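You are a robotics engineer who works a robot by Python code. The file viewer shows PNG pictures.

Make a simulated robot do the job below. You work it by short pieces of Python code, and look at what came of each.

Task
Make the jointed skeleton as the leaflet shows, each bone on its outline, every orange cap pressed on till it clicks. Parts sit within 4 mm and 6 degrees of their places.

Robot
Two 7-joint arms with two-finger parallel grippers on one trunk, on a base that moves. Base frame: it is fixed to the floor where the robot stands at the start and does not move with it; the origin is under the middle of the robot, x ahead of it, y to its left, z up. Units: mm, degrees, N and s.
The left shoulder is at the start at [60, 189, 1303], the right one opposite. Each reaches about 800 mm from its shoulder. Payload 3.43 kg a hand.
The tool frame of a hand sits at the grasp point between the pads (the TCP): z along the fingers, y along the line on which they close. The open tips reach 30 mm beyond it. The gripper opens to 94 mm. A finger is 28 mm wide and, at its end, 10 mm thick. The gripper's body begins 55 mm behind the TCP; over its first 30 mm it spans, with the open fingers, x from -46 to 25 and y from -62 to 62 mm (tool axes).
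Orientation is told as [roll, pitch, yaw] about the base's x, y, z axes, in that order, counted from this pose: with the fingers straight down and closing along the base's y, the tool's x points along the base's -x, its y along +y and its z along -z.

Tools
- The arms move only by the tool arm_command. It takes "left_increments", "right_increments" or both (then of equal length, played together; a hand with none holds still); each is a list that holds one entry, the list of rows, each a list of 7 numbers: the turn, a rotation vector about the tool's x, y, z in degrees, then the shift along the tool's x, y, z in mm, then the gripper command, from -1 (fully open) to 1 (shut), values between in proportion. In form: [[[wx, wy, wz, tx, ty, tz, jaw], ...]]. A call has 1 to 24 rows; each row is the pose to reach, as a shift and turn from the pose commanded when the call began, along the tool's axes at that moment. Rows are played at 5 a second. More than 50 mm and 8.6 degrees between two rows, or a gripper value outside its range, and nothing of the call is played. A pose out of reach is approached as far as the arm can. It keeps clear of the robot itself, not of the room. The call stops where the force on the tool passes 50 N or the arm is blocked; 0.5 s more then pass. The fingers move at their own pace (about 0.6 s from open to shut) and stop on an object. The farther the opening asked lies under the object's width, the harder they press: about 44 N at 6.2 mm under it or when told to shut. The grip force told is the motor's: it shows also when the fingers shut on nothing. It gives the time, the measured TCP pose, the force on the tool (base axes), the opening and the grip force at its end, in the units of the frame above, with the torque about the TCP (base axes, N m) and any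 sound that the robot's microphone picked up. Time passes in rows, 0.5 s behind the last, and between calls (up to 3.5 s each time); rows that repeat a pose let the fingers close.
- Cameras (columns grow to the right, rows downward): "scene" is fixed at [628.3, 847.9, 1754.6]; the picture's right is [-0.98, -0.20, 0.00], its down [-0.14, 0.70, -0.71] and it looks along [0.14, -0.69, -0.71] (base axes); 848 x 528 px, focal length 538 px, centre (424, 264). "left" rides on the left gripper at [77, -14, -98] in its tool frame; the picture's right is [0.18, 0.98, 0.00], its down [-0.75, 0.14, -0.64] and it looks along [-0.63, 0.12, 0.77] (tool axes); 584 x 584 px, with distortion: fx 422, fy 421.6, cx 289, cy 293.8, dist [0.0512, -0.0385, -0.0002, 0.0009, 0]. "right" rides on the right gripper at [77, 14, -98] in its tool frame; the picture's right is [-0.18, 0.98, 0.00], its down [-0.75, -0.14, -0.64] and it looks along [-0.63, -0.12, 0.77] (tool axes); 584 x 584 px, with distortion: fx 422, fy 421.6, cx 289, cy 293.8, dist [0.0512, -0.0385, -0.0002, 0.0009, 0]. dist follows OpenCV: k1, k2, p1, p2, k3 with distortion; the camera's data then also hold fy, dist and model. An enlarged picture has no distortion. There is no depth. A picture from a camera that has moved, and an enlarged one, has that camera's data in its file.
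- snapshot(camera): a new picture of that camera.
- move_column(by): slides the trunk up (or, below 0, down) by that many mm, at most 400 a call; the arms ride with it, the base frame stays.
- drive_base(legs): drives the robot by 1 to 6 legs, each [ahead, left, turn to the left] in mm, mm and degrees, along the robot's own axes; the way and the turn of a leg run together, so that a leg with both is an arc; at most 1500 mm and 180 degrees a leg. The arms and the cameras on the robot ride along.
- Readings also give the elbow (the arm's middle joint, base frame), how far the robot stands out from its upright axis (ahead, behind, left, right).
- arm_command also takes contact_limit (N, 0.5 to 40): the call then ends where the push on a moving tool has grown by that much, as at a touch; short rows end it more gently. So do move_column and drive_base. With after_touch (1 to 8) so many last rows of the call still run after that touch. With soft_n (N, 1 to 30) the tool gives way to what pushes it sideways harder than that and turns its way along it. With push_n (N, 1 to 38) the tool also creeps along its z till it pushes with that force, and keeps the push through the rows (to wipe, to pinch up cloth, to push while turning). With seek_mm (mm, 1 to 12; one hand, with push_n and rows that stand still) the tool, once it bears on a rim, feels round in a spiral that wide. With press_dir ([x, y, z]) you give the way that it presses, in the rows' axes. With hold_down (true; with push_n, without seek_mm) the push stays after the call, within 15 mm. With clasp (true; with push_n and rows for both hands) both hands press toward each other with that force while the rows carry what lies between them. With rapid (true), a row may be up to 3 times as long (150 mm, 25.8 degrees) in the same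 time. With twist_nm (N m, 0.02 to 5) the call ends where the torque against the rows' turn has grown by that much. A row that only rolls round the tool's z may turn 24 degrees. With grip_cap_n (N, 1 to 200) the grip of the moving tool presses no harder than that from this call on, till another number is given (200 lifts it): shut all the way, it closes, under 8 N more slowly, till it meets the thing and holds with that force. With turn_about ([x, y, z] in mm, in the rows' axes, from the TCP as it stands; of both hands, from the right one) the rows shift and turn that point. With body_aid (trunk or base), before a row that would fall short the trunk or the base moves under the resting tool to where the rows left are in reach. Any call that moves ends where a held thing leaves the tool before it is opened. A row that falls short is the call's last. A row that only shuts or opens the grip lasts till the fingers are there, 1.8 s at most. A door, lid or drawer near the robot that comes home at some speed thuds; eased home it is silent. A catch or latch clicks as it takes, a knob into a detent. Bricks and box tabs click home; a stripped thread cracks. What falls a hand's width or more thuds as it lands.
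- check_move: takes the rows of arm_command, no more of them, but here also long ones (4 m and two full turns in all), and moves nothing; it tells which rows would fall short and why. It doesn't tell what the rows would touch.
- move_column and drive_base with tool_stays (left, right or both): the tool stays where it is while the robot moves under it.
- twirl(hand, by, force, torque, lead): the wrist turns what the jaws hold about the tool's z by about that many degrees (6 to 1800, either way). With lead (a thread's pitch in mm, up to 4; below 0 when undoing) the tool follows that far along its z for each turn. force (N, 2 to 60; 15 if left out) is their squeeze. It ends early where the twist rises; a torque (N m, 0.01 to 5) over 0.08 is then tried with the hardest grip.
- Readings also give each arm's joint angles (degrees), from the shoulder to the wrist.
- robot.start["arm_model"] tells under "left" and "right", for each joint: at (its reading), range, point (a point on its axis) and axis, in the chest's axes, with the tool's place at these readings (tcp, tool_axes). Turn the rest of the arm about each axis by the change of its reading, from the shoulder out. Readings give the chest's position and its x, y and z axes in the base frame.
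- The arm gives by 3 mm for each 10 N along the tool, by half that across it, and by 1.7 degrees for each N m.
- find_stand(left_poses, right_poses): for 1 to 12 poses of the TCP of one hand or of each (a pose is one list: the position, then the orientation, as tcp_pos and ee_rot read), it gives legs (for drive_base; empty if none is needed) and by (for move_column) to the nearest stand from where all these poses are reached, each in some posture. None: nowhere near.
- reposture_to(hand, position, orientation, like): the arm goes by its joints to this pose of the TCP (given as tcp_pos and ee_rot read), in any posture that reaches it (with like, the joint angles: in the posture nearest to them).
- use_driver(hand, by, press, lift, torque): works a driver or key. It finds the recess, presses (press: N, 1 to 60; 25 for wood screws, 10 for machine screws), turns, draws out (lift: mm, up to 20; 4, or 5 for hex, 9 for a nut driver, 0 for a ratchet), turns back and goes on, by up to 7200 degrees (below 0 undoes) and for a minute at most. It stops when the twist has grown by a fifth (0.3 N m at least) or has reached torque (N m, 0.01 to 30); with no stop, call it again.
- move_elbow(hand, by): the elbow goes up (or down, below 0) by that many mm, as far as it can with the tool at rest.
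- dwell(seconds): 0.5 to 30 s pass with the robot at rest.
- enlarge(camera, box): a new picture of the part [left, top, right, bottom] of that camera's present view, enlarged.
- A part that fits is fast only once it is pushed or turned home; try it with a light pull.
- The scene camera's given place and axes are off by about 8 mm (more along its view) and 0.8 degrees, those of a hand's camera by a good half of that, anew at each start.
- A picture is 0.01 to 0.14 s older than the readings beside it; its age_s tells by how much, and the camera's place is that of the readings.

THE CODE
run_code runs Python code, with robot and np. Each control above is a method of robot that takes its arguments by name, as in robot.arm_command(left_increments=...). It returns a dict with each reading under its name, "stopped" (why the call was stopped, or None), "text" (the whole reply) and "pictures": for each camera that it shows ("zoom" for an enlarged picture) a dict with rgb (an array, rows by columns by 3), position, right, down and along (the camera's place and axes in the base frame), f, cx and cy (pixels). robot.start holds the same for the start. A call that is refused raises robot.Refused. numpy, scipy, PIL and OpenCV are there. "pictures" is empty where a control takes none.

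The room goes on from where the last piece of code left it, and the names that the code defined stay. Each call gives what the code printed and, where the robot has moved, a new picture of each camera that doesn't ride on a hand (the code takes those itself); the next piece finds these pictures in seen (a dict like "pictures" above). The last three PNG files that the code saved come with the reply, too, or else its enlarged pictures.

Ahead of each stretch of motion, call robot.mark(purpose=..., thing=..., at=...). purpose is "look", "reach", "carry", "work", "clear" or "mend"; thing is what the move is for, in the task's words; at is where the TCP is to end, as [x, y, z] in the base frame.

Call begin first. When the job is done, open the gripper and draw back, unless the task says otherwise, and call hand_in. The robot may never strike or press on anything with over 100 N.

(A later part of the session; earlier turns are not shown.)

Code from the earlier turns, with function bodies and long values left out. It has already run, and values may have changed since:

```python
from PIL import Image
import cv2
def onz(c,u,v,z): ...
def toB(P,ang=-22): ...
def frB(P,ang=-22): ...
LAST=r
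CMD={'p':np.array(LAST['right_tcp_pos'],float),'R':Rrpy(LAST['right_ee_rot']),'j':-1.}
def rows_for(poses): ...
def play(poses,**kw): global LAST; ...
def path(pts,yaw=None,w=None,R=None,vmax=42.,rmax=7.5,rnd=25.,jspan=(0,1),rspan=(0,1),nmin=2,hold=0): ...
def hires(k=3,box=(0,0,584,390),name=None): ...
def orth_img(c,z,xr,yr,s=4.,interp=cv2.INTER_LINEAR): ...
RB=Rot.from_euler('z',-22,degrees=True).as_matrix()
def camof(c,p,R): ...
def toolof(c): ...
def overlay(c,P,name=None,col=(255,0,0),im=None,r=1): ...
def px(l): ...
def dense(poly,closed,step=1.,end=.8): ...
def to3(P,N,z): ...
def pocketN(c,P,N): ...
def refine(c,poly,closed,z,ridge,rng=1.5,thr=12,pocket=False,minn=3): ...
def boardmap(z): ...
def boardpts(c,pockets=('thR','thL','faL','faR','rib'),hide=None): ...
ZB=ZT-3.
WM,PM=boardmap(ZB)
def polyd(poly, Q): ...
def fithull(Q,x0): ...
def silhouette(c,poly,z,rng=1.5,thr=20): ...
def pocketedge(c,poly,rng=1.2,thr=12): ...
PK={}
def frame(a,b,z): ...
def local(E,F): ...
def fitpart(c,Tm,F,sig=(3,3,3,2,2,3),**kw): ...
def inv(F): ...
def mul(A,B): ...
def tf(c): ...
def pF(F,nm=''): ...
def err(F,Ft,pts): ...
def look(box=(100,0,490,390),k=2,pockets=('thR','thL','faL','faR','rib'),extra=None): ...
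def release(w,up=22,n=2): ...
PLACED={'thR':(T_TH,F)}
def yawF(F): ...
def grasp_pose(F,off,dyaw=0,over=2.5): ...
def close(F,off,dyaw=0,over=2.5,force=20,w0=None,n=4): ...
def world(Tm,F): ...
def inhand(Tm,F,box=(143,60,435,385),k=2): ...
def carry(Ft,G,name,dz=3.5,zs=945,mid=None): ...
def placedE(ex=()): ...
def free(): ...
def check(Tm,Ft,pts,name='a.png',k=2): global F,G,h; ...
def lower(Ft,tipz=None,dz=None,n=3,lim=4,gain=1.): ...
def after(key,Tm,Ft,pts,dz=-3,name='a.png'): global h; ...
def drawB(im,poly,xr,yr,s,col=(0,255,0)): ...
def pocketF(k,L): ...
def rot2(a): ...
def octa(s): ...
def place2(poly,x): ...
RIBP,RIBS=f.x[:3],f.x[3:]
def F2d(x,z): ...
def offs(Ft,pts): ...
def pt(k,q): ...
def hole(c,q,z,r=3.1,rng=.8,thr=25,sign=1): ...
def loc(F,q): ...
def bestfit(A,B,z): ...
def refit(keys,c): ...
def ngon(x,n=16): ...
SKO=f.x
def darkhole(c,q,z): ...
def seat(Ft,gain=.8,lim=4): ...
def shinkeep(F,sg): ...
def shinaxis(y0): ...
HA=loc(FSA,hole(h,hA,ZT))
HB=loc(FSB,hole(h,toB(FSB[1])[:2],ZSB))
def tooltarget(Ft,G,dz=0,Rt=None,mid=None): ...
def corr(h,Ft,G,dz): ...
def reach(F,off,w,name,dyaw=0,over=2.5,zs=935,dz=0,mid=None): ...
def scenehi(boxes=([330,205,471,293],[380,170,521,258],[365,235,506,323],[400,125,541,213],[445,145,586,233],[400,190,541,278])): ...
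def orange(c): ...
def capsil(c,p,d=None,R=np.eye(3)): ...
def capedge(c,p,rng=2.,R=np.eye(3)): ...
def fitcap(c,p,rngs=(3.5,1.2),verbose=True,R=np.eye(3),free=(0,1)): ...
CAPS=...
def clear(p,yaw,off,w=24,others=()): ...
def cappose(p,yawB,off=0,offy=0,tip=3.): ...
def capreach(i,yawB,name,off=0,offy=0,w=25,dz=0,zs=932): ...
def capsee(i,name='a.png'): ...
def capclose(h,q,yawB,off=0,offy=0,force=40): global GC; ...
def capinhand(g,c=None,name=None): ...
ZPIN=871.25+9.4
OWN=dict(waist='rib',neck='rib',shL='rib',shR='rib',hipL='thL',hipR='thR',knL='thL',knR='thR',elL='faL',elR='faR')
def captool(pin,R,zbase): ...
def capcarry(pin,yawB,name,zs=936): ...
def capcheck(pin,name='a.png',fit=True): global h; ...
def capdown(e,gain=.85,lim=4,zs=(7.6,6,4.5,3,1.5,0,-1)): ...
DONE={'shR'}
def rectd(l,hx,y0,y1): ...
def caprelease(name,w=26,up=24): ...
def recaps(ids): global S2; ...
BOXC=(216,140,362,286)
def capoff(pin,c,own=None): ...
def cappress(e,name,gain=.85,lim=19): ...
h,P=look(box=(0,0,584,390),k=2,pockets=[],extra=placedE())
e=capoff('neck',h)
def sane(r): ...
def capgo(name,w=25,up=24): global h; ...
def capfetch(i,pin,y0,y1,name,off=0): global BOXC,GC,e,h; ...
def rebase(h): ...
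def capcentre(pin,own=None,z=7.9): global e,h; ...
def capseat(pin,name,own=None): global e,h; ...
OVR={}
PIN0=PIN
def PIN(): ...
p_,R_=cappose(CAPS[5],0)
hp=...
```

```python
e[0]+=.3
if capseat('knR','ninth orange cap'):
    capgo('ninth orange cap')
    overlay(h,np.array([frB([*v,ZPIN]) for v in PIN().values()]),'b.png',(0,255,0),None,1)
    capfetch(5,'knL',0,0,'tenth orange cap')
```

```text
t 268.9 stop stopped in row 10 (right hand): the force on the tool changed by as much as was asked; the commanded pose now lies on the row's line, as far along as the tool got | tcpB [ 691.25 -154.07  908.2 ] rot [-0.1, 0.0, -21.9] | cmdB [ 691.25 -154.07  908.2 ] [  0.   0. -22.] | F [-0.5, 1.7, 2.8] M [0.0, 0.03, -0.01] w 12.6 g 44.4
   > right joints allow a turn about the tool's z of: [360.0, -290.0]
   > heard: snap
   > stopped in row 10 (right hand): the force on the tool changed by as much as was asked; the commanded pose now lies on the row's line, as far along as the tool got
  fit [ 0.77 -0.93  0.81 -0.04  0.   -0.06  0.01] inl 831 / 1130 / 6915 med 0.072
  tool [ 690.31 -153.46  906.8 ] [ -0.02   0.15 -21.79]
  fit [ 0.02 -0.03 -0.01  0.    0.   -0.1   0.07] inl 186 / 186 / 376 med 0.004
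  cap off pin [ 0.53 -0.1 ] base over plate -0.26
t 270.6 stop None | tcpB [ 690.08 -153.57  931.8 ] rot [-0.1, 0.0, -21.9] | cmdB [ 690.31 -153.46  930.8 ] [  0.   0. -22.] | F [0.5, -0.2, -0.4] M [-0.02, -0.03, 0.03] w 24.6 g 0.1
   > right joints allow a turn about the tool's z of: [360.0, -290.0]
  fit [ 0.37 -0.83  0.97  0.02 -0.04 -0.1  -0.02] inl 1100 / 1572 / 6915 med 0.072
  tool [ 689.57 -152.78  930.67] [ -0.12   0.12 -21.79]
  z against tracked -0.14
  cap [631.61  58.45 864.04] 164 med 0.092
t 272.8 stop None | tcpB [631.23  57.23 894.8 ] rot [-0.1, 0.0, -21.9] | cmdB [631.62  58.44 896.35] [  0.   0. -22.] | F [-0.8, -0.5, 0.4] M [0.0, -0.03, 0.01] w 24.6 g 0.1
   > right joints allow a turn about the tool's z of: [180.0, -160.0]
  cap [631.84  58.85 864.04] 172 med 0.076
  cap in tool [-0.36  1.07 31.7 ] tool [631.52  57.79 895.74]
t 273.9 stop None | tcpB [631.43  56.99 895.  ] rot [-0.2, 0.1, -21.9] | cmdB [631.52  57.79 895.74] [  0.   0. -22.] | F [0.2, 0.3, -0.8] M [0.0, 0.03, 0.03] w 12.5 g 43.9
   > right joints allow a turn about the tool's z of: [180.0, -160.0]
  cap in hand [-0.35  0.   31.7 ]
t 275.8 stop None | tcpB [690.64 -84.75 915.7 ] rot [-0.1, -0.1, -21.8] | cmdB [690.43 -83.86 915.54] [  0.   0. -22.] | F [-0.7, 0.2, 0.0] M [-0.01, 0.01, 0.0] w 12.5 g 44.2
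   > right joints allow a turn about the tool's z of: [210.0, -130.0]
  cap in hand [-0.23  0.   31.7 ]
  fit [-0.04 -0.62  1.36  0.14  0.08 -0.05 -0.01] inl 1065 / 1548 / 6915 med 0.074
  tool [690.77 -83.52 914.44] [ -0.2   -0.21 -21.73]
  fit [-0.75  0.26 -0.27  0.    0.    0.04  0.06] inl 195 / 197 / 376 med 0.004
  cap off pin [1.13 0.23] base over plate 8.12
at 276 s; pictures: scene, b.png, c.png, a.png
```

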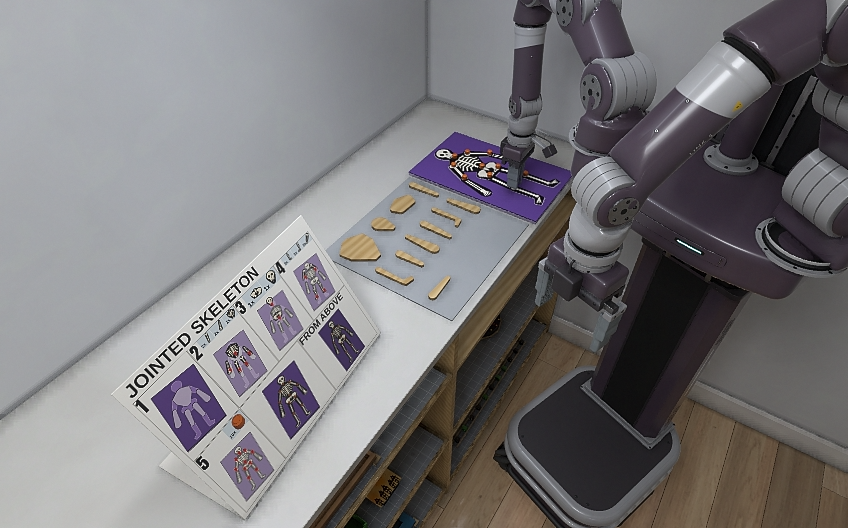

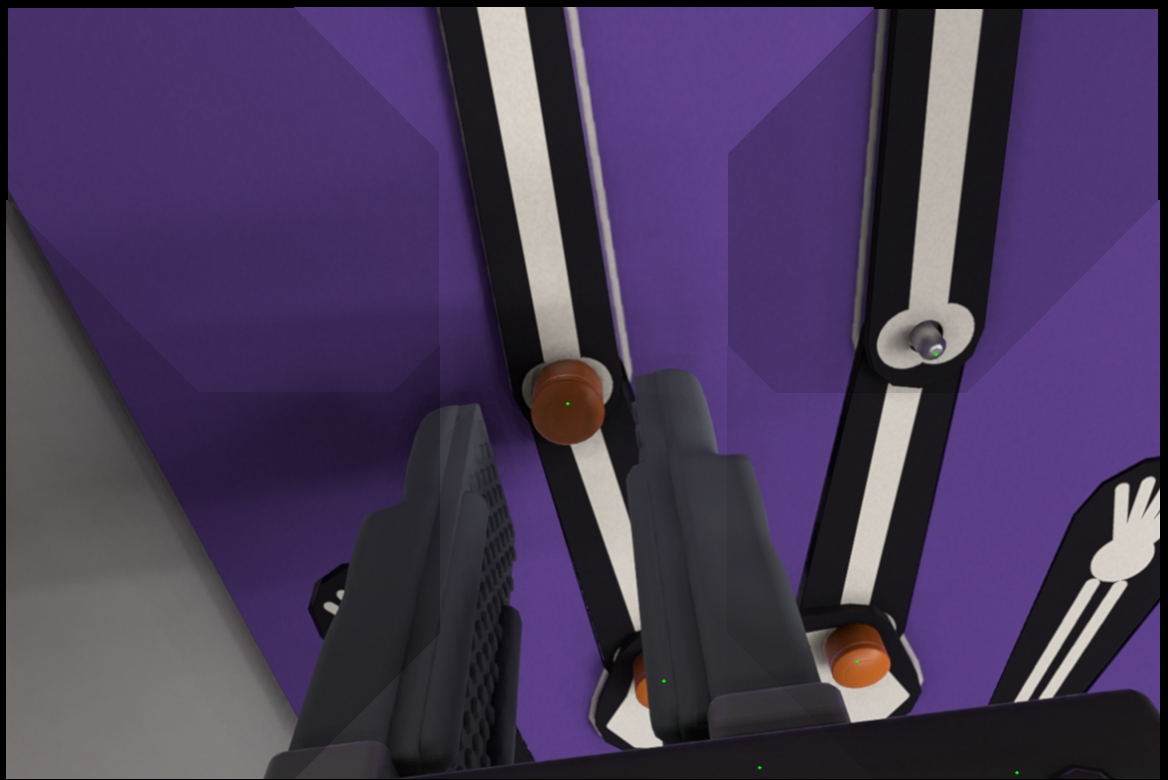

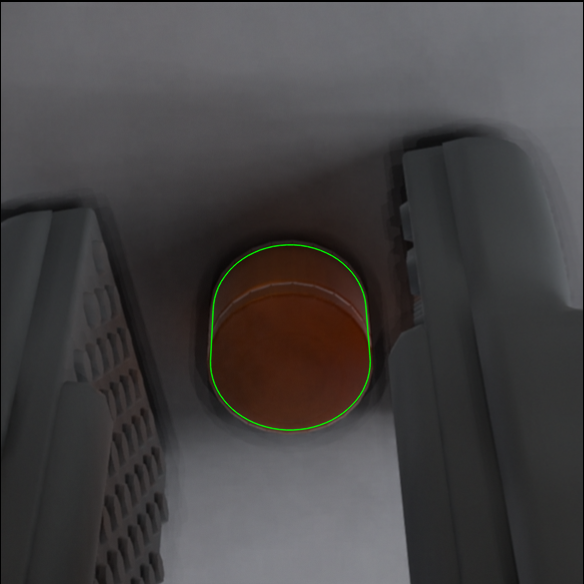

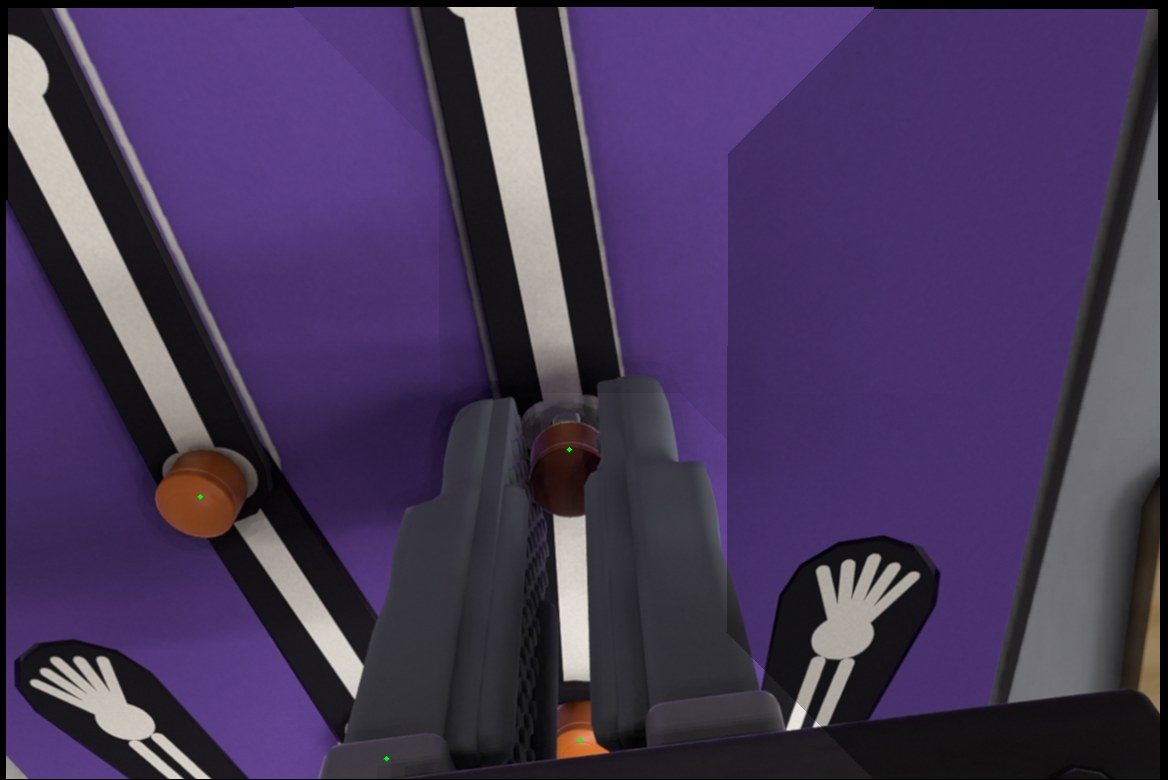

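```python
ok=capseat('knL','tenth orange cap')
print('ok',ok)
if ok: capgo('tenth orange cap')
print(CMD['p'], toB(CMD['p']))
```

```text
t 278.3 stop stopped in row 10 (right hand): the force on the tool changed by as much as was asked; the commanded pose now lies on the row's line, as far along as the tool got | tcpB [690.71 -84.4  907.2 ] rot [0.0, 0.0, -21.8] | cmdB [690.71 -84.4  907.2 ] [  0.   0. -22.] | F [0.8, 0.4, 1.2] M [0.01, 0.0, 0.02] w 12.5 g 44.0
   > right joints allow a turn about the tool's z of: [210.0, -130.0]
   > heard: snap
   > stopped in row 10 (right hand): the force on the tool changed by as much as was asked; the commanded pose now lies on the row's line, as far along as the tool got
  fit [ 0.45 -0.54  1.34  0.17 -0.04 -0.07  0.03] inl 793 / 1425 / 6915 med 0.110
  tool [690.16 -84.49 905.76] [ -0.19  -0.06 -21.73]
  fit [-0.52  0.19 -0.03  0.    0.   -0.08  0.08] inl 190 / 190 / 376 med 0.005
  cap off pin [ 0.21 -0.65] base over plate -0.80
ok True
t 279.9 stop None | tcpB [690.47 -85.68 928.1 ] rot [0.0, 0.0, -21.8] | cmdB [690.16 -84.49 929.76] [  0.   0. -22.] | F [-0.2, 0.3, -0.2] M [0.02, 0.02, 0.02] w 24.8 g 0.0
   > right joints allow a turn about the tool's z of: [360.0, -300.0]
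  fit [ 0.27 -0.58 -0.49  0.22  0.01 -0.02 -0.02] inl 1139 / 1926 / 6915 med 0.111
  tool [690.09 -84.3  928.7 ] [ -0.23  -0.08 -21.75]
  z against tracked -1.06
[ 608.26 -336.67  928.7 ] [690.09 -84.3  928.7 ]
at 280 s; pictures: scene, a.png, b.png
```

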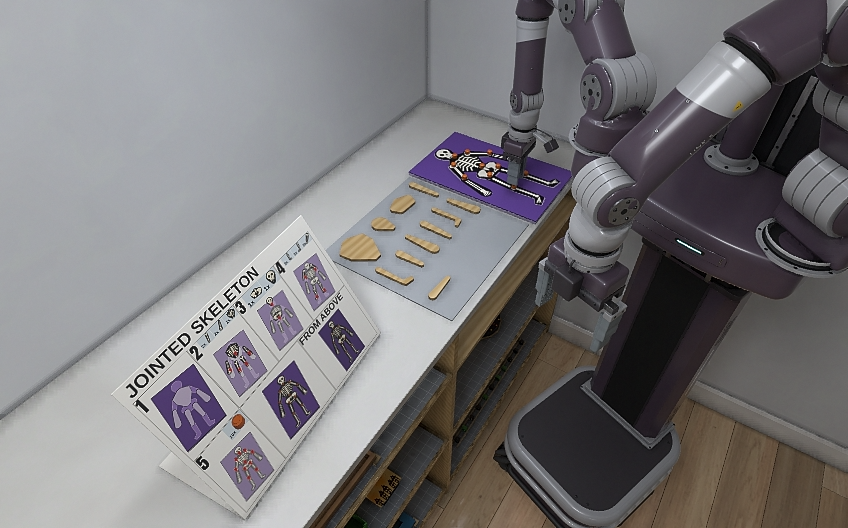

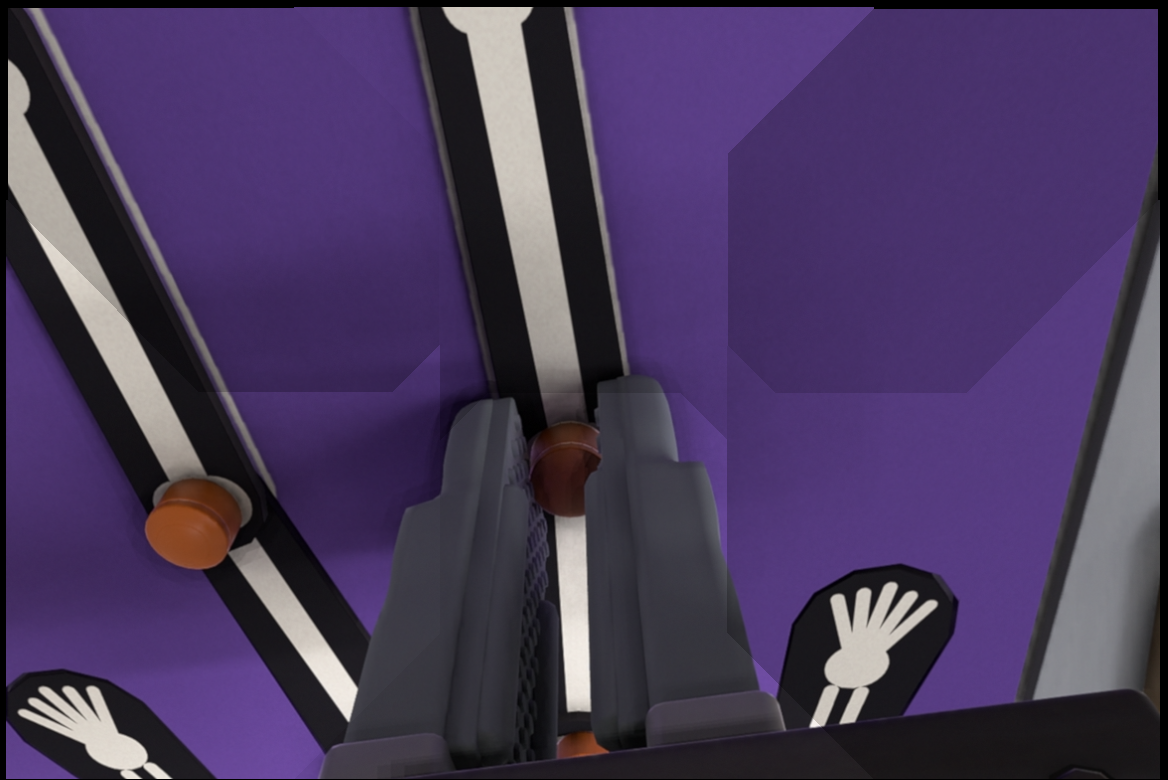

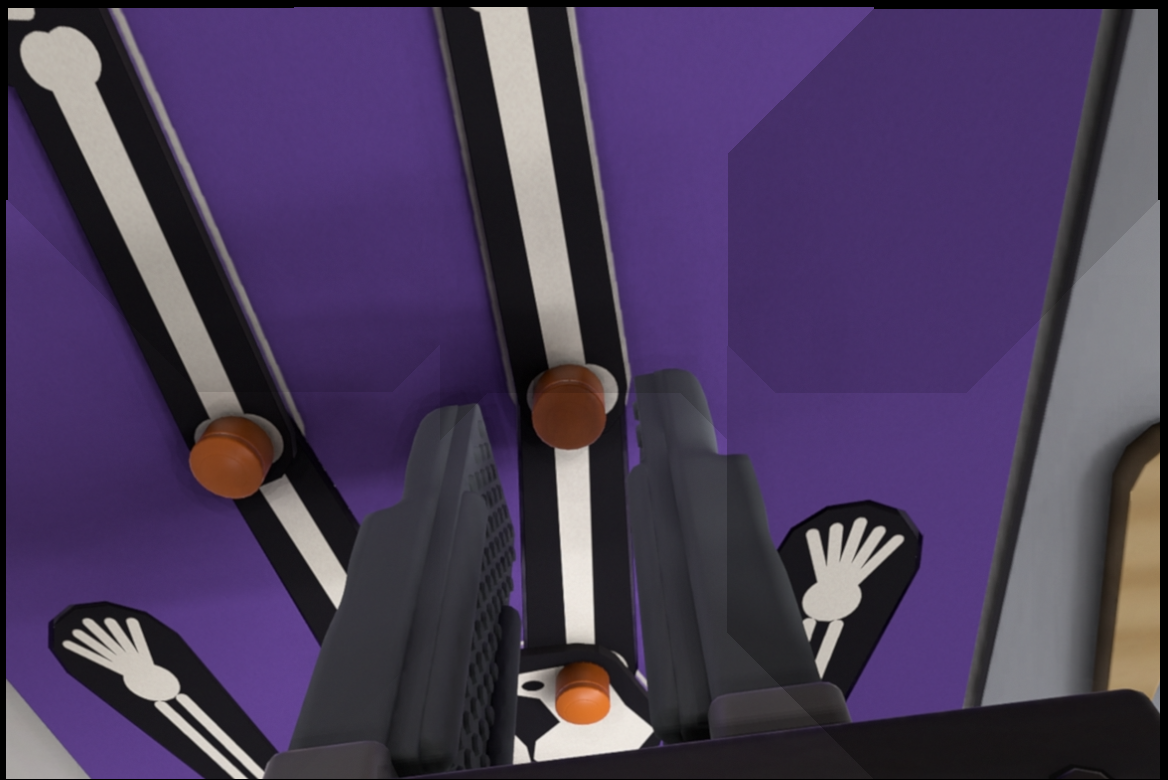

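```python
import inspect
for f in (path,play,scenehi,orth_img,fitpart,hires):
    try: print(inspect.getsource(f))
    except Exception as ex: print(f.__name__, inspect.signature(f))
print({k:(v if not isinstance(v,np.ndarray) else np.round(v,2)) for k,v in CMD.items()})
print(DONE)
for k,v in PLACED.items(): print(k,[ (x if isinstance(x,str) else (np.round(x,2) if np.size(x)<10 else np.shape(x))) for x in v])
```

```text
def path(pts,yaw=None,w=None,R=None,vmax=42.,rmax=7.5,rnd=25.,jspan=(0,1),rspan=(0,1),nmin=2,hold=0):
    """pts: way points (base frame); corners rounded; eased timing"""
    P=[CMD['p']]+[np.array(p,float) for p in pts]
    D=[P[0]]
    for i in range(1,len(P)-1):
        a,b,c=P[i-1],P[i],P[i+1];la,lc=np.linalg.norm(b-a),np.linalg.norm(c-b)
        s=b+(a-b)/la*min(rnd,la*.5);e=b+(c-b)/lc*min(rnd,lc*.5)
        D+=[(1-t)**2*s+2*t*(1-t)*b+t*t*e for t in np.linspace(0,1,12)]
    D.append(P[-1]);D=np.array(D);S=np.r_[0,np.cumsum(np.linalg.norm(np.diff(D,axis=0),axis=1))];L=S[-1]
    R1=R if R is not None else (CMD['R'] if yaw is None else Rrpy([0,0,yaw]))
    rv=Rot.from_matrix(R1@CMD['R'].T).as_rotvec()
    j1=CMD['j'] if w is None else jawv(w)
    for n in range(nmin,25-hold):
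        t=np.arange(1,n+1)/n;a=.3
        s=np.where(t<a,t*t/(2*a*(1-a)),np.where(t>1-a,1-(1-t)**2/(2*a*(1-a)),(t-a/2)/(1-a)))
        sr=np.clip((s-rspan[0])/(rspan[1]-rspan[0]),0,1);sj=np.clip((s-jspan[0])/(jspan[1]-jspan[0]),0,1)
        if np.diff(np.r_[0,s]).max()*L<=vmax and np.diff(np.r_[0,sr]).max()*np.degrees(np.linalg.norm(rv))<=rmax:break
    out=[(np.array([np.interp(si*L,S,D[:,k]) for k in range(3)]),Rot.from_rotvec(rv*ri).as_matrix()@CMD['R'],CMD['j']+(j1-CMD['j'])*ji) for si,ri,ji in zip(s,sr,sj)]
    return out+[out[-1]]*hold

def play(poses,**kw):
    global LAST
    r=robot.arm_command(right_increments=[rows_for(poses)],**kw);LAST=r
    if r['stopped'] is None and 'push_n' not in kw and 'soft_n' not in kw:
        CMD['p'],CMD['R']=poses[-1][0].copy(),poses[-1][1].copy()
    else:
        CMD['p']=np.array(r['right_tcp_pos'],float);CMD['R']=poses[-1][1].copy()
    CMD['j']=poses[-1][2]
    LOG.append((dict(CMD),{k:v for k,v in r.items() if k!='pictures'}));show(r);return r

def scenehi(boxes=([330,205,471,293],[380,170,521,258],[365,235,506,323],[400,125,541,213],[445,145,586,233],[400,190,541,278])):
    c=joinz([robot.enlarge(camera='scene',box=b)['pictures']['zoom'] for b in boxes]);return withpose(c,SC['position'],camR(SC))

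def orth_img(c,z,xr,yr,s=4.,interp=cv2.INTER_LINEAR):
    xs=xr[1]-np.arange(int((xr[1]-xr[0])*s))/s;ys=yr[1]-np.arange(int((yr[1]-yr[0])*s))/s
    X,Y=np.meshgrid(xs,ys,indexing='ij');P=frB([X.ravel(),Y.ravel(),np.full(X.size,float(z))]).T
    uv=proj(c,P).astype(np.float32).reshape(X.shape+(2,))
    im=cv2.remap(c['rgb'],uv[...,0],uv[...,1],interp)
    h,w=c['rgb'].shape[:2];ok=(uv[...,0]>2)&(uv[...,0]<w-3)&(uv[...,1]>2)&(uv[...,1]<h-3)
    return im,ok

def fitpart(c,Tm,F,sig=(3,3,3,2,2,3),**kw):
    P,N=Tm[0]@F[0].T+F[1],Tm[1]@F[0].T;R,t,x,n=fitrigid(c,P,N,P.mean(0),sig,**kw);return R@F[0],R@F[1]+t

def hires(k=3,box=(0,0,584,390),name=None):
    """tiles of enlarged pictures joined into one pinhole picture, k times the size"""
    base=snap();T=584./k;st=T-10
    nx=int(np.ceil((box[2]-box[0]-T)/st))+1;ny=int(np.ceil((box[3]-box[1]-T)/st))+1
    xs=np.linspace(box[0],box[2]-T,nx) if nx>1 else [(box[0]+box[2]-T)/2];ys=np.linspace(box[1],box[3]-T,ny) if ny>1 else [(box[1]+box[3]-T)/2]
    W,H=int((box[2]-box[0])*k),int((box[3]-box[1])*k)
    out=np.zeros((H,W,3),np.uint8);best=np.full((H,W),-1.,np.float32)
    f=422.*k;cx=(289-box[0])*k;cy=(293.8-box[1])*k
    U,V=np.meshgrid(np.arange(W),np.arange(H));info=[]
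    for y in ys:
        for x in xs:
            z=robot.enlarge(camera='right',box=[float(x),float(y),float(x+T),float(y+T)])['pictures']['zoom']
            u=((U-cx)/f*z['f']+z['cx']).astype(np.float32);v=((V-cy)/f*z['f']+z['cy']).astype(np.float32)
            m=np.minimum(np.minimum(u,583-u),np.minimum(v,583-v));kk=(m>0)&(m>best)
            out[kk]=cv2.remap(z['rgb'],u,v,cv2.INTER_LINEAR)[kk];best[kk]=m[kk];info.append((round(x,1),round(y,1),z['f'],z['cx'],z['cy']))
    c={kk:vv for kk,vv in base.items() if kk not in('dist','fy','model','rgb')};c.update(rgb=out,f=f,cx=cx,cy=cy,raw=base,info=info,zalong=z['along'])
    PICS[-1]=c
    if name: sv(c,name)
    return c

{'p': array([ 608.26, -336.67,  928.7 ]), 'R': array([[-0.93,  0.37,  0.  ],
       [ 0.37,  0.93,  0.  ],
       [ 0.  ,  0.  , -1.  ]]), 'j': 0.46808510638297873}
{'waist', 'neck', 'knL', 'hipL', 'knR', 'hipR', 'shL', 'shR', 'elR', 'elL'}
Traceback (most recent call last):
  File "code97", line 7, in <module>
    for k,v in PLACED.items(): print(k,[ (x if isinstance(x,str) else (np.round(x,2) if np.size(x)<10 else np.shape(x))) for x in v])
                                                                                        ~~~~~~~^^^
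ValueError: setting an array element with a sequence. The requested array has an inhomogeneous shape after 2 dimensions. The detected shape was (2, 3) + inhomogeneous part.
at 280 s; pictures: none, as the robot has not moved
```

```python
end=frB((630,-110,1100))
ps=path([CMD['p']+[0,0,60],end],w=94,jspan=(0.15,1))
ck=robot.check_move(right_increments=[rows_for(ps)])
print(len(ps),ck['text'])
```

```text
7 every row is in reach
at 280 s; pictures: scene
```

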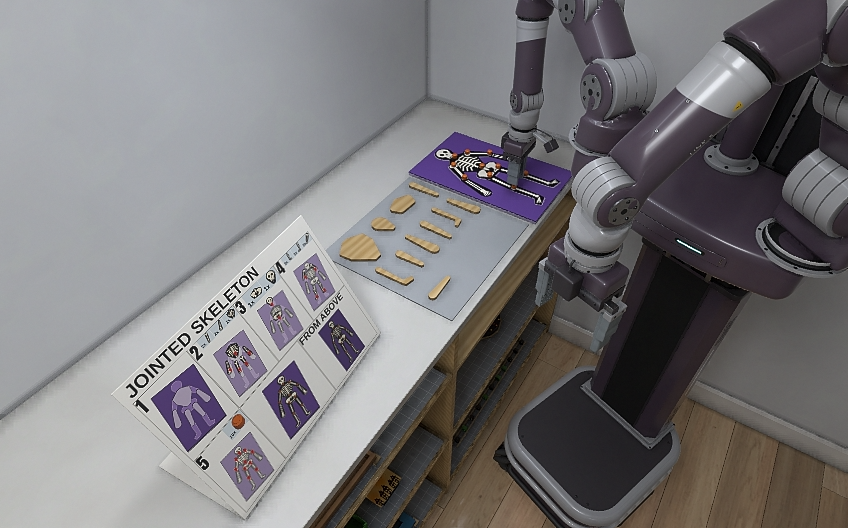

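```python
print('elbow',toB(np.array(LAST['right_elbow'])) if 'right_elbow' in LAST else [k for k in LAST if 'elbow' in k])
robot.mark(purpose='clear',thing='finished skeleton',at=[float(x) for x in end])
r=play(ps)
print(r['text'])
hF=hires(k=3,box=(0,0,584,390))
S3=scenehi()
from PIL import Image
Image.fromarray(hF['rgb']).save('a.png')
im,ok=orth_img(S3,ZB+3,(565,995),(-255,15),3)
Image.fromarray(im).save('b.png')
```

```text
elbow [ 685.55  -77.75 1408.9 ]
t 281.6 stop None | tcpB [ 629.95 -111.   1101.5 ] rot [-0.3, -0.2, -21.7] | cmdB [ 630. -110. 1100.] [  0.   0. -22.] | F [0.7, 0.2, 0.0] M [0.01, 0.0, 0.03] w 93.6 g 0.0
   > right joints allow a turn about the tool's z of: [220.0, -120.0]
clock: 281.6
left_tcp_pos: [515.0, 332.6, 1172.7]
left_ee_rot: [0.1, 0.1, 47.9]
left_wrist_force: [-0.5, 0.3, 0.1]
left_moment: [0.02, 0.01, 0.0]
left_gripper_width: 94.1
left_grip_force: 0.1
left_joint angles: [-21.4, 16.7, 21.7, 100.3, 0.0, 41.3, 21.4]
left_elbow: [328.8, 241.3, 1558.1]
right_tcp_pos: [542.5, -338.9, 1101.5]
right_ee_rot: [-0.3, -0.2, -21.7]
right_wrist_force: [0.7, 0.2, 0.0]
right_moment: [0.01, 0.0, 0.03]
right_gripper_width: 93.6
right_grip_force: 0.0
right_joint angles: [119.0, 20.1, 14.3, 133.7, -0.3, 11.6, -49.1]
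right_elbow: [512.2, -252.1, 1561.5]
right joints allow a turn about the tool's z of: [220.0, -120.0]
trunk travel left (down, up): [-874.0, 116.0]
robot x, y, heading: [276.6, -6.0, 47.8]
stands out: [462.0, 262.0, 273.0, 471.0]
chest position: [276.1, -6.8, 1303.1]
chest axes: [[0.6716, 0.7409, -0.0001], [-0.7409, 0.6716, 0.0009], [0.0007, -0.0005, 1.0]]
at 282 s; pictures: scene, a.png, b.png
```

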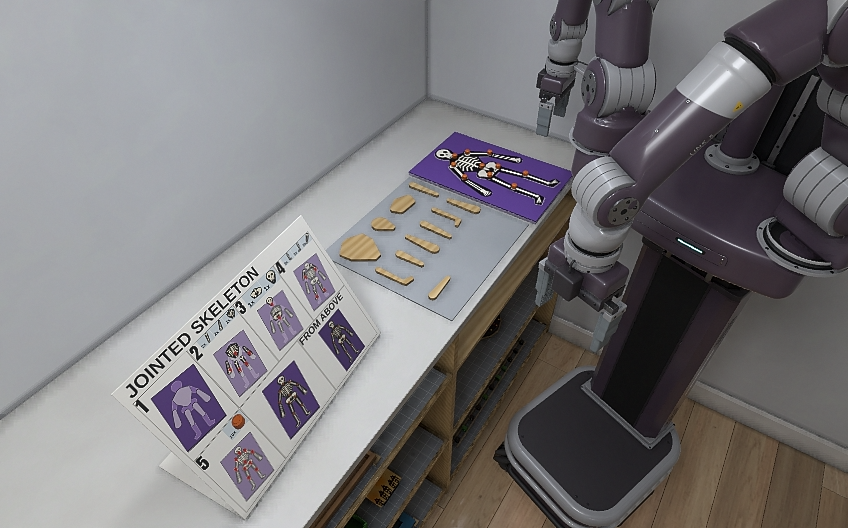

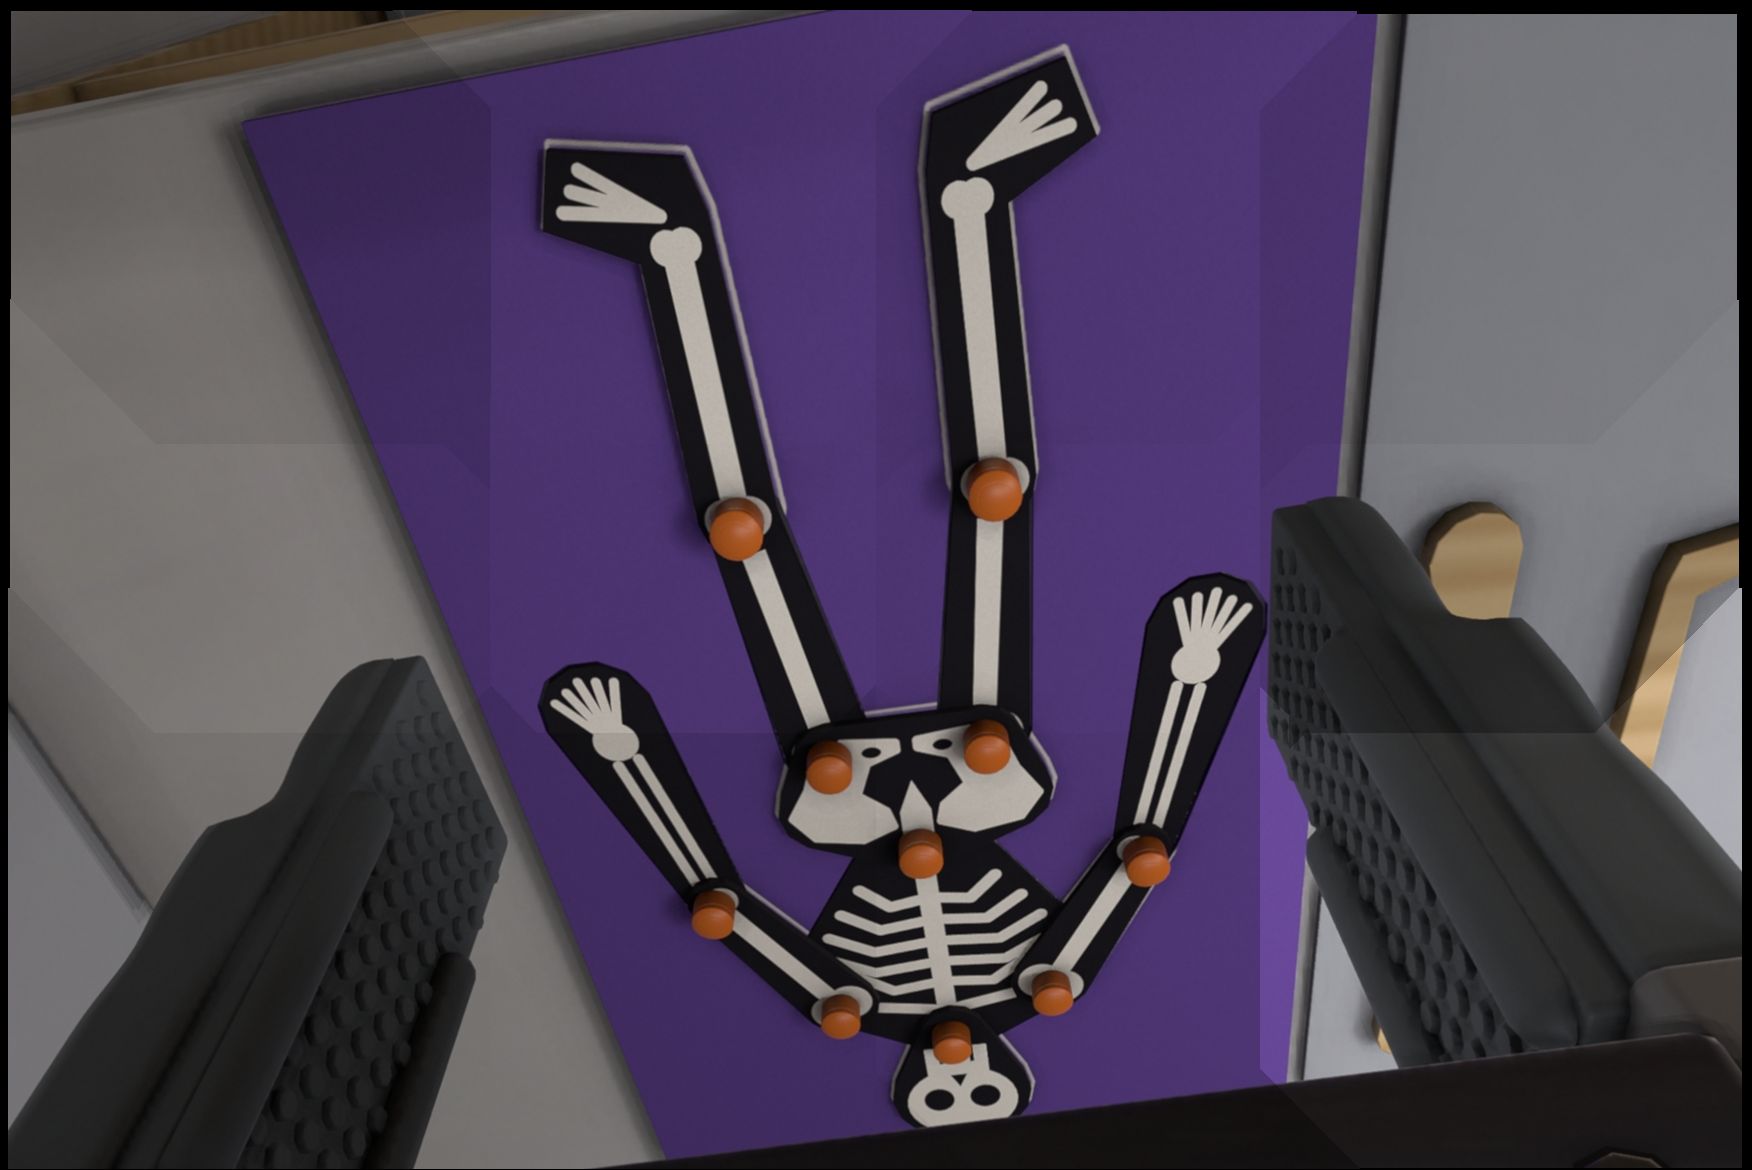

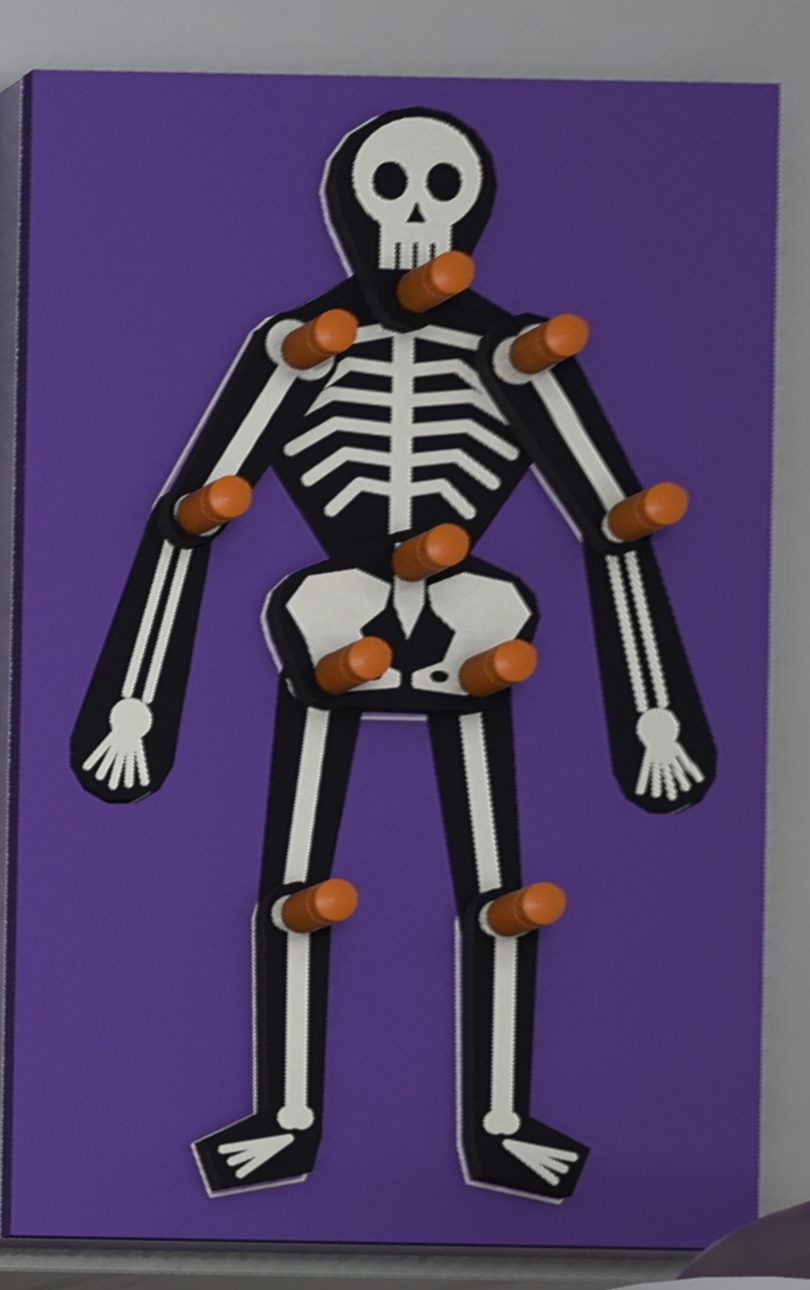

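```python
def sh(x):
    if isinstance(x,dict): return {k:sh(v) for k,v in x.items()}
    if isinstance(x,(tuple,list)): return [sh(v) for v in x]
    if isinstance(x,np.ndarray): return np.round(x,2).tolist() if x.size<10 else x.shape
    return x
print('PK',sh(PK));print('RIBP',sh(RIBP));print('SKO',sh(SKO))
for k,v in PLACED.items(): print(k,sh(v))
z=robot.enlarge(camera='scene',box=[110,210,400,520])['pictures']['zoom'];Image.fromarray(z['rgb']).save('a.png')
z=robot.enlarge(camera='scene',box=[250,300,380,445])['pictures']['zoom'];Image.fromarray(z['rgb']).save('b.png')
z=robot.enlarge(camera='scene',box=[400,120,580,230])['pictures']['zoom'];Image.fromarray(z['rgb']).save('c.png')
```

```text
PK {'thR': [768.69, -144.22, 14.82, 688.56, -152.73, 10.83], 'thL': [769.61, -96.27, 14.84, 689.77, -84.76, 10.85], 'faL': [823.48, -49.3, 10.82, 746.06, -28.92, 17.87], 'faR': [820.84, -193.12, 10.8, 742.61, -210.59, 17.83]}
RIBP [878.07, -122.34, -1.05]
SKO [932.11, -123.39, 27.72, -1.77]
thR [[(345, 3), (345, 3)], [[[0.96, 0.26, -0.0], [-0.26, 0.96, 0.0], [0.0, 0.0, 1.0]], [659.46, -421.12, 871.37]]]
thL [[(345, 3), (345, 3)], [[[0.87, 0.5, -0.0], [-0.5, 0.87, 0.0], [0.0, -0.0, 1.0]], [678.0, -376.99, 871.37]]]
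faR [[(560, 3), (560, 3)], [[[0.99, 0.17, 0.0], [-0.17, 0.99, 0.0], [0.0, -0.0, 1.0]], [688.52, -486.94, 871.52]]]
faL [[(560, 3), (560, 3)], [[[0.8, 0.6, 0.0], [-0.6, 0.8, 0.0], [0.0, -0.0, 1.0]], [744.04, -354.33, 871.25]]]
rib [[(1314, 3), (1314, 3)], [[[0.92, 0.4, 0.0], [-0.4, 0.92, -0.0], [-0.0, 0.0, 1.0]], [768.29, -442.63, 871.32]]]
pv [[(557, 3), (557, 3)], [[[0.91, 0.4, -0.0], [-0.4, 0.91, 0.0], [0.0, -0.0, 1.0]], [703.33, -414.46, 874.07]]]
sk [[(452, 3), (452, 3)], [[[0.91, 0.41, 0.0], [-0.41, 0.91, -0.0], [-0.0, -0.0, 1.0]], [818.16, -463.82, 873.95]]]
shR [[(376, 3), (376, 3)], [[[0.92, 0.39, -0.0], [-0.39, 0.92, 0.0], [0.0, -0.0, 1.0]], [581.03, -400.13, 874.1]]]
shL [[(376, 3), (376, 3)], [[[0.92, 0.38, -0.0], [-0.38, 0.92, 0.0], [0.0, -0.0, 1.0]], [608.97, -336.55, 874.25]]]
uaL [[(278, 3), (278, 3)], [[[0.59, 0.81, 0.0], [-0.81, 0.59, 0.0], [-0.0, -0.0, 1.0]], [782.06, -406.9, 874.26]]]
uaR [[(278, 3), (278, 3)], [[[0.99, -0.15, -0.0], [0.15, 0.99, 0.0], [0.0, -0.0, 1.0]], [752.28, -476.76, 874.2]]]
at 282 s; pictures: a.png, b.png, c.png
```

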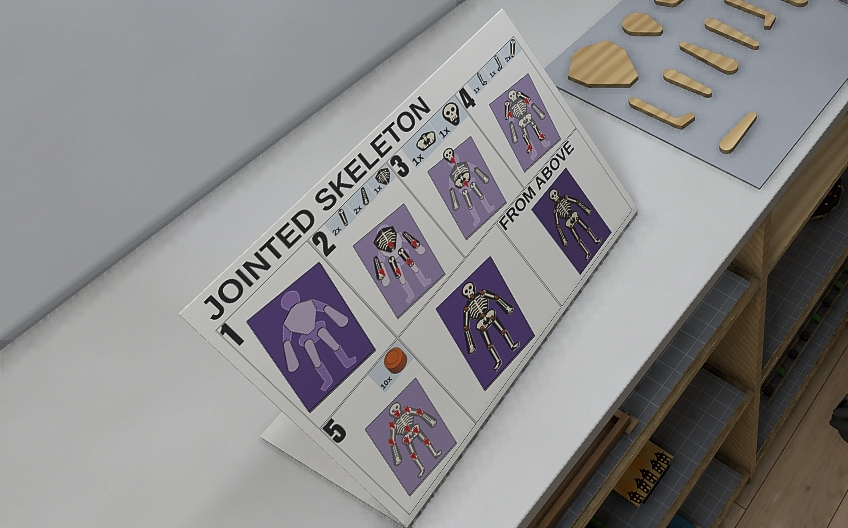

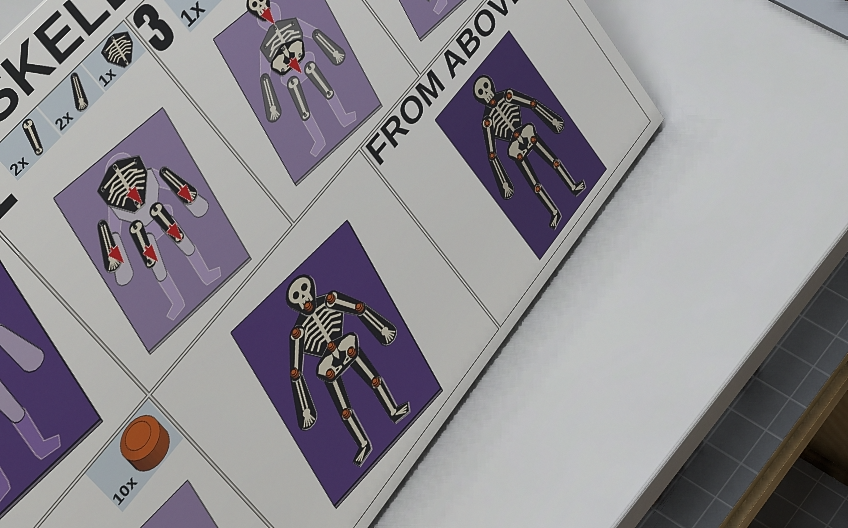

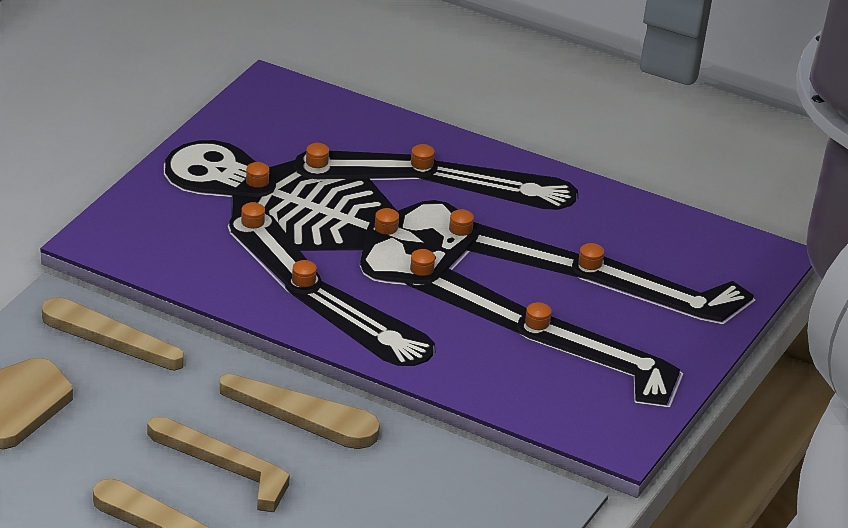

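```python
hL,P=look(box=(0,0,584,390),k=3,pockets=[],extra=placedE())
def yawB(F): return np.degrees(np.arctan2(*(RB.T@F[0][:,0])[1::-1]))
NOW={}
for k,(Tm,F0) in PLACED.items():
    Fh=fitpart(hL,Tm,F0,sig=(2,2,.05,.03,.03,2),rngs=(1.5,.7,.4))
    NOW[k]=(Tm,Fh)
    print(k,'since placing',np.round(RB.T@(Fh[1]-F0[1]),2),round(yawB(Fh)-yawB(F0),2),' now',np.round(toB(Fh[1]),1),round(yawB(Fh),1))
for k,v in PK.items(): print(k,'pocket',np.round(v,1),round(np.degrees(np.arctan2(v[4]-v[1],v[3]-v[0])),1))
q=PIN()
for k,p in q.items():
    p0=np.array([p[0],p[1],877.2]) if len(p)>=2 else p
    c=fitcap(hL,p0,verbose=False,free=(0,1));
    c2=fitcap(hL,p0,verbose=False,free=(2,))
    print(k,'pin',np.round(toB(np.array(p) if len(p)==3 else p0),1),'cap xy off',None if c is None else np.round(RB.T@(c-p0),2),'cap base z if on pin',None if c2 is None else round(c2[2],2))
# overlay: plates as they lie, projected to the board's plane, and the board's printed outlines
im,ok=orth_img(hL,ZB,(565,995),(-255,15),3);im=im.copy()
def px(P):
    B=np.array([toB(p) for p in P]);return np.c_[(15-B[:,1])*3,(995-B[:,0])*3]
W=to3(*WM,ZB);W=W[0] if isinstance(W,tuple) else W
for u,v in px(W): cv2.circle(im,(int(round(u)),int(round(v))),1,(0,255,0),-1)
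for k,(Tm,F) in NOW.items():
    for u,v in px(Tm[0]@F[0].T+F[1]): cv2.circle(im,(int(round(u)),int(round(v))),1,(255,0,0),-1)
Image.fromarray(im).save('a.png')
```

```text
fit [-0.4  -0.6   1.03 -0.01 -0.07  0.01 -0.07] inl 2858 / 5542 / 6915 med 0.142
  tool [ 630.04 -109.94 1099.99] [ -0.29  -0.12 -21.8 ]
  fit [ 0.55 -0.76  0.   -0.   -0.    0.11 -0.08] inl 202 / 212 / 345 med 0.006
thR since placing [ 0.79 -0.42  0.  ] 0.11  now [ 770.  -143.8  871.4] 6.8
  fit [-0.17 -0.48 -0.    0.    0.    0.07 -0.06] inl 203 / 215 / 345 med 0.012
thL since placing [ 0.03 -0.46 -0.  ] 0.07  now [769.9 -96.  871.4] -7.9
  fit [ 0.17  0.02 -0.    0.    0.    0.03 -0.05] inl 527 / 528 / 560 med 0.013
faR since placing [ 0.14  0.1  -0.  ] 0.03  now [ 820.9 -193.5  871.5] 12.2
  fit [ 0.68 -0.44  0.    0.   -0.   -0.1  -0.05] inl 529 / 530 / 560 med 0.010
faL since placing [ 0.78 -0.23  0.  ] -0.1  now [823.4 -50.  871.3] -15.2
  fit [-0.15 -0.29 -0.02  0.01  0.02  0.31 -0.09] inl 1115 / 1128 / 1314 med 0.015
rib since placing [-0.03 -0.21 -0.03] 0.31  now [ 878.1 -122.8  871.3] -1.1
  fit [ 0.19 -0.6  -0.01  0.01  0.01 -0.13 -0.07] inl 482 / 484 / 557 med 0.022
pv since placing [ 0.39 -0.53 -0.01] -0.13  now [ 807.8 -121.3  874.1] -2.0
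  fit [ 0.14 -0.05 -0.   -0.    0.    0.65 -0.09] inl 312 / 333 / 452 med 0.015
sk since placing [ 0.15  0.07 -0.  ] 0.65  now [ 932.5 -123.5  873.9] -1.6
  fit [ 0.19 -0.1  -0.    0.    0.   -0.12  0.03] inl 352 / 354 / 376 med 0.008
shR since placing [ 0.22 -0.1  -0.  ] -0.12  now [ 688.8 -153.4  874.1] -1.3
  fit [-0.24 -0.08 -0.    0.    0.   -0.25  0.03] inl 349 / 353 / 376 med 0.011
shL since placing [-0.21 -0.35 -0.01] -0.25  now [690.5 -84.3 874.2] -0.9
  fit [ 0.15 -0.56  0.   -0.   -0.    0.28 -0.09] inl 210 / 213 / 278 med 0.009
uaL since placing [ 0.43 -0.33  0.  ] 0.28  now [878.  -84.6 874.3] -31.8
  fit [ 0.41 -0.23 -0.   -0.    0.   -0.32 -0.08] inl 213 / 213 / 278 med 0.010
uaR since placing [ 0.56 -0.21 -0.  ] -0.32  now [ 876.7 -160.5  874.2] 30.5
thR pocket [ 768.7 -144.2   14.8  688.6 -152.7   10.8] -173.9
thL pocket [769.6 -96.3  14.8 689.8 -84.8  10.8] 171.8
faL pocket [823.5 -49.3  10.8 746.1 -28.9  17.9] 165.3
faR pocket [ 820.8 -193.1   10.8  742.6 -210.6   17.8] -167.4
  no cap at [793.8  190.36 877.2 ]
  no cap at [793.8  190.36 877.2 ]
waist pin [793.8 190.4 877.2] cap xy off None cap base z if on pin None
  no cap at [878.01 222.02 877.2 ]
  no cap at [878.01 222.02 877.2 ]
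neck pin [878.  222.  877.2] cap xy off None cap base z if on pin None
  no cap at [846.16 250.48 877.2 ]
  no cap at [846.16 250.48 877.2 ]
shL pin [846.2 250.5 877.2] cap xy off None cap base z if on pin None
  no cap at [872.8  179.62 877.2 ]
  no cap at [872.8  179.62 877.2 ]
shR pin [872.8 179.6 877.2] cap xy off None cap base z if on pin None
  no cap at [749.65 199.86 877.2 ]
  no cap at [749.65 199.86 877.2 ]
hipL pin [749.6 199.9 877.2] cap xy off None cap base z if on pin None
  no cap at [766.   154.92 877.2 ]
  no cap at [766.   154.92 877.2 ]
hipR pin [766.  154.9 877.2] cap xy off None cap base z if on pin None
  no cap at [671.89 181.02 877.2 ]
  no cap at [671.89 181.02 877.2 ]
knL pin [671.9 181.  877.2] cap xy off None cap base z if on pin None
  no cap at [695.92 115.85 877.2 ]
  no cap at [695.92 115.85 877.2 ]
knR pin [695.9 115.8 877.2] cap xy off None cap base z if on pin None
  no cap at [781.35 261.97 877.2 ]
  no cap at [781.35 261.97 877.2 ]
elL pin [781.4 262.  877.2] cap xy off None cap base z if on pin None
  no cap at [833.54 128.01 877.2 ]
  no cap at [833.54 128.01 877.2 ]
elR pin [833.5 128.  877.2] cap xy off None cap base z if on pin None
at 282 s; pictures: a.png
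```

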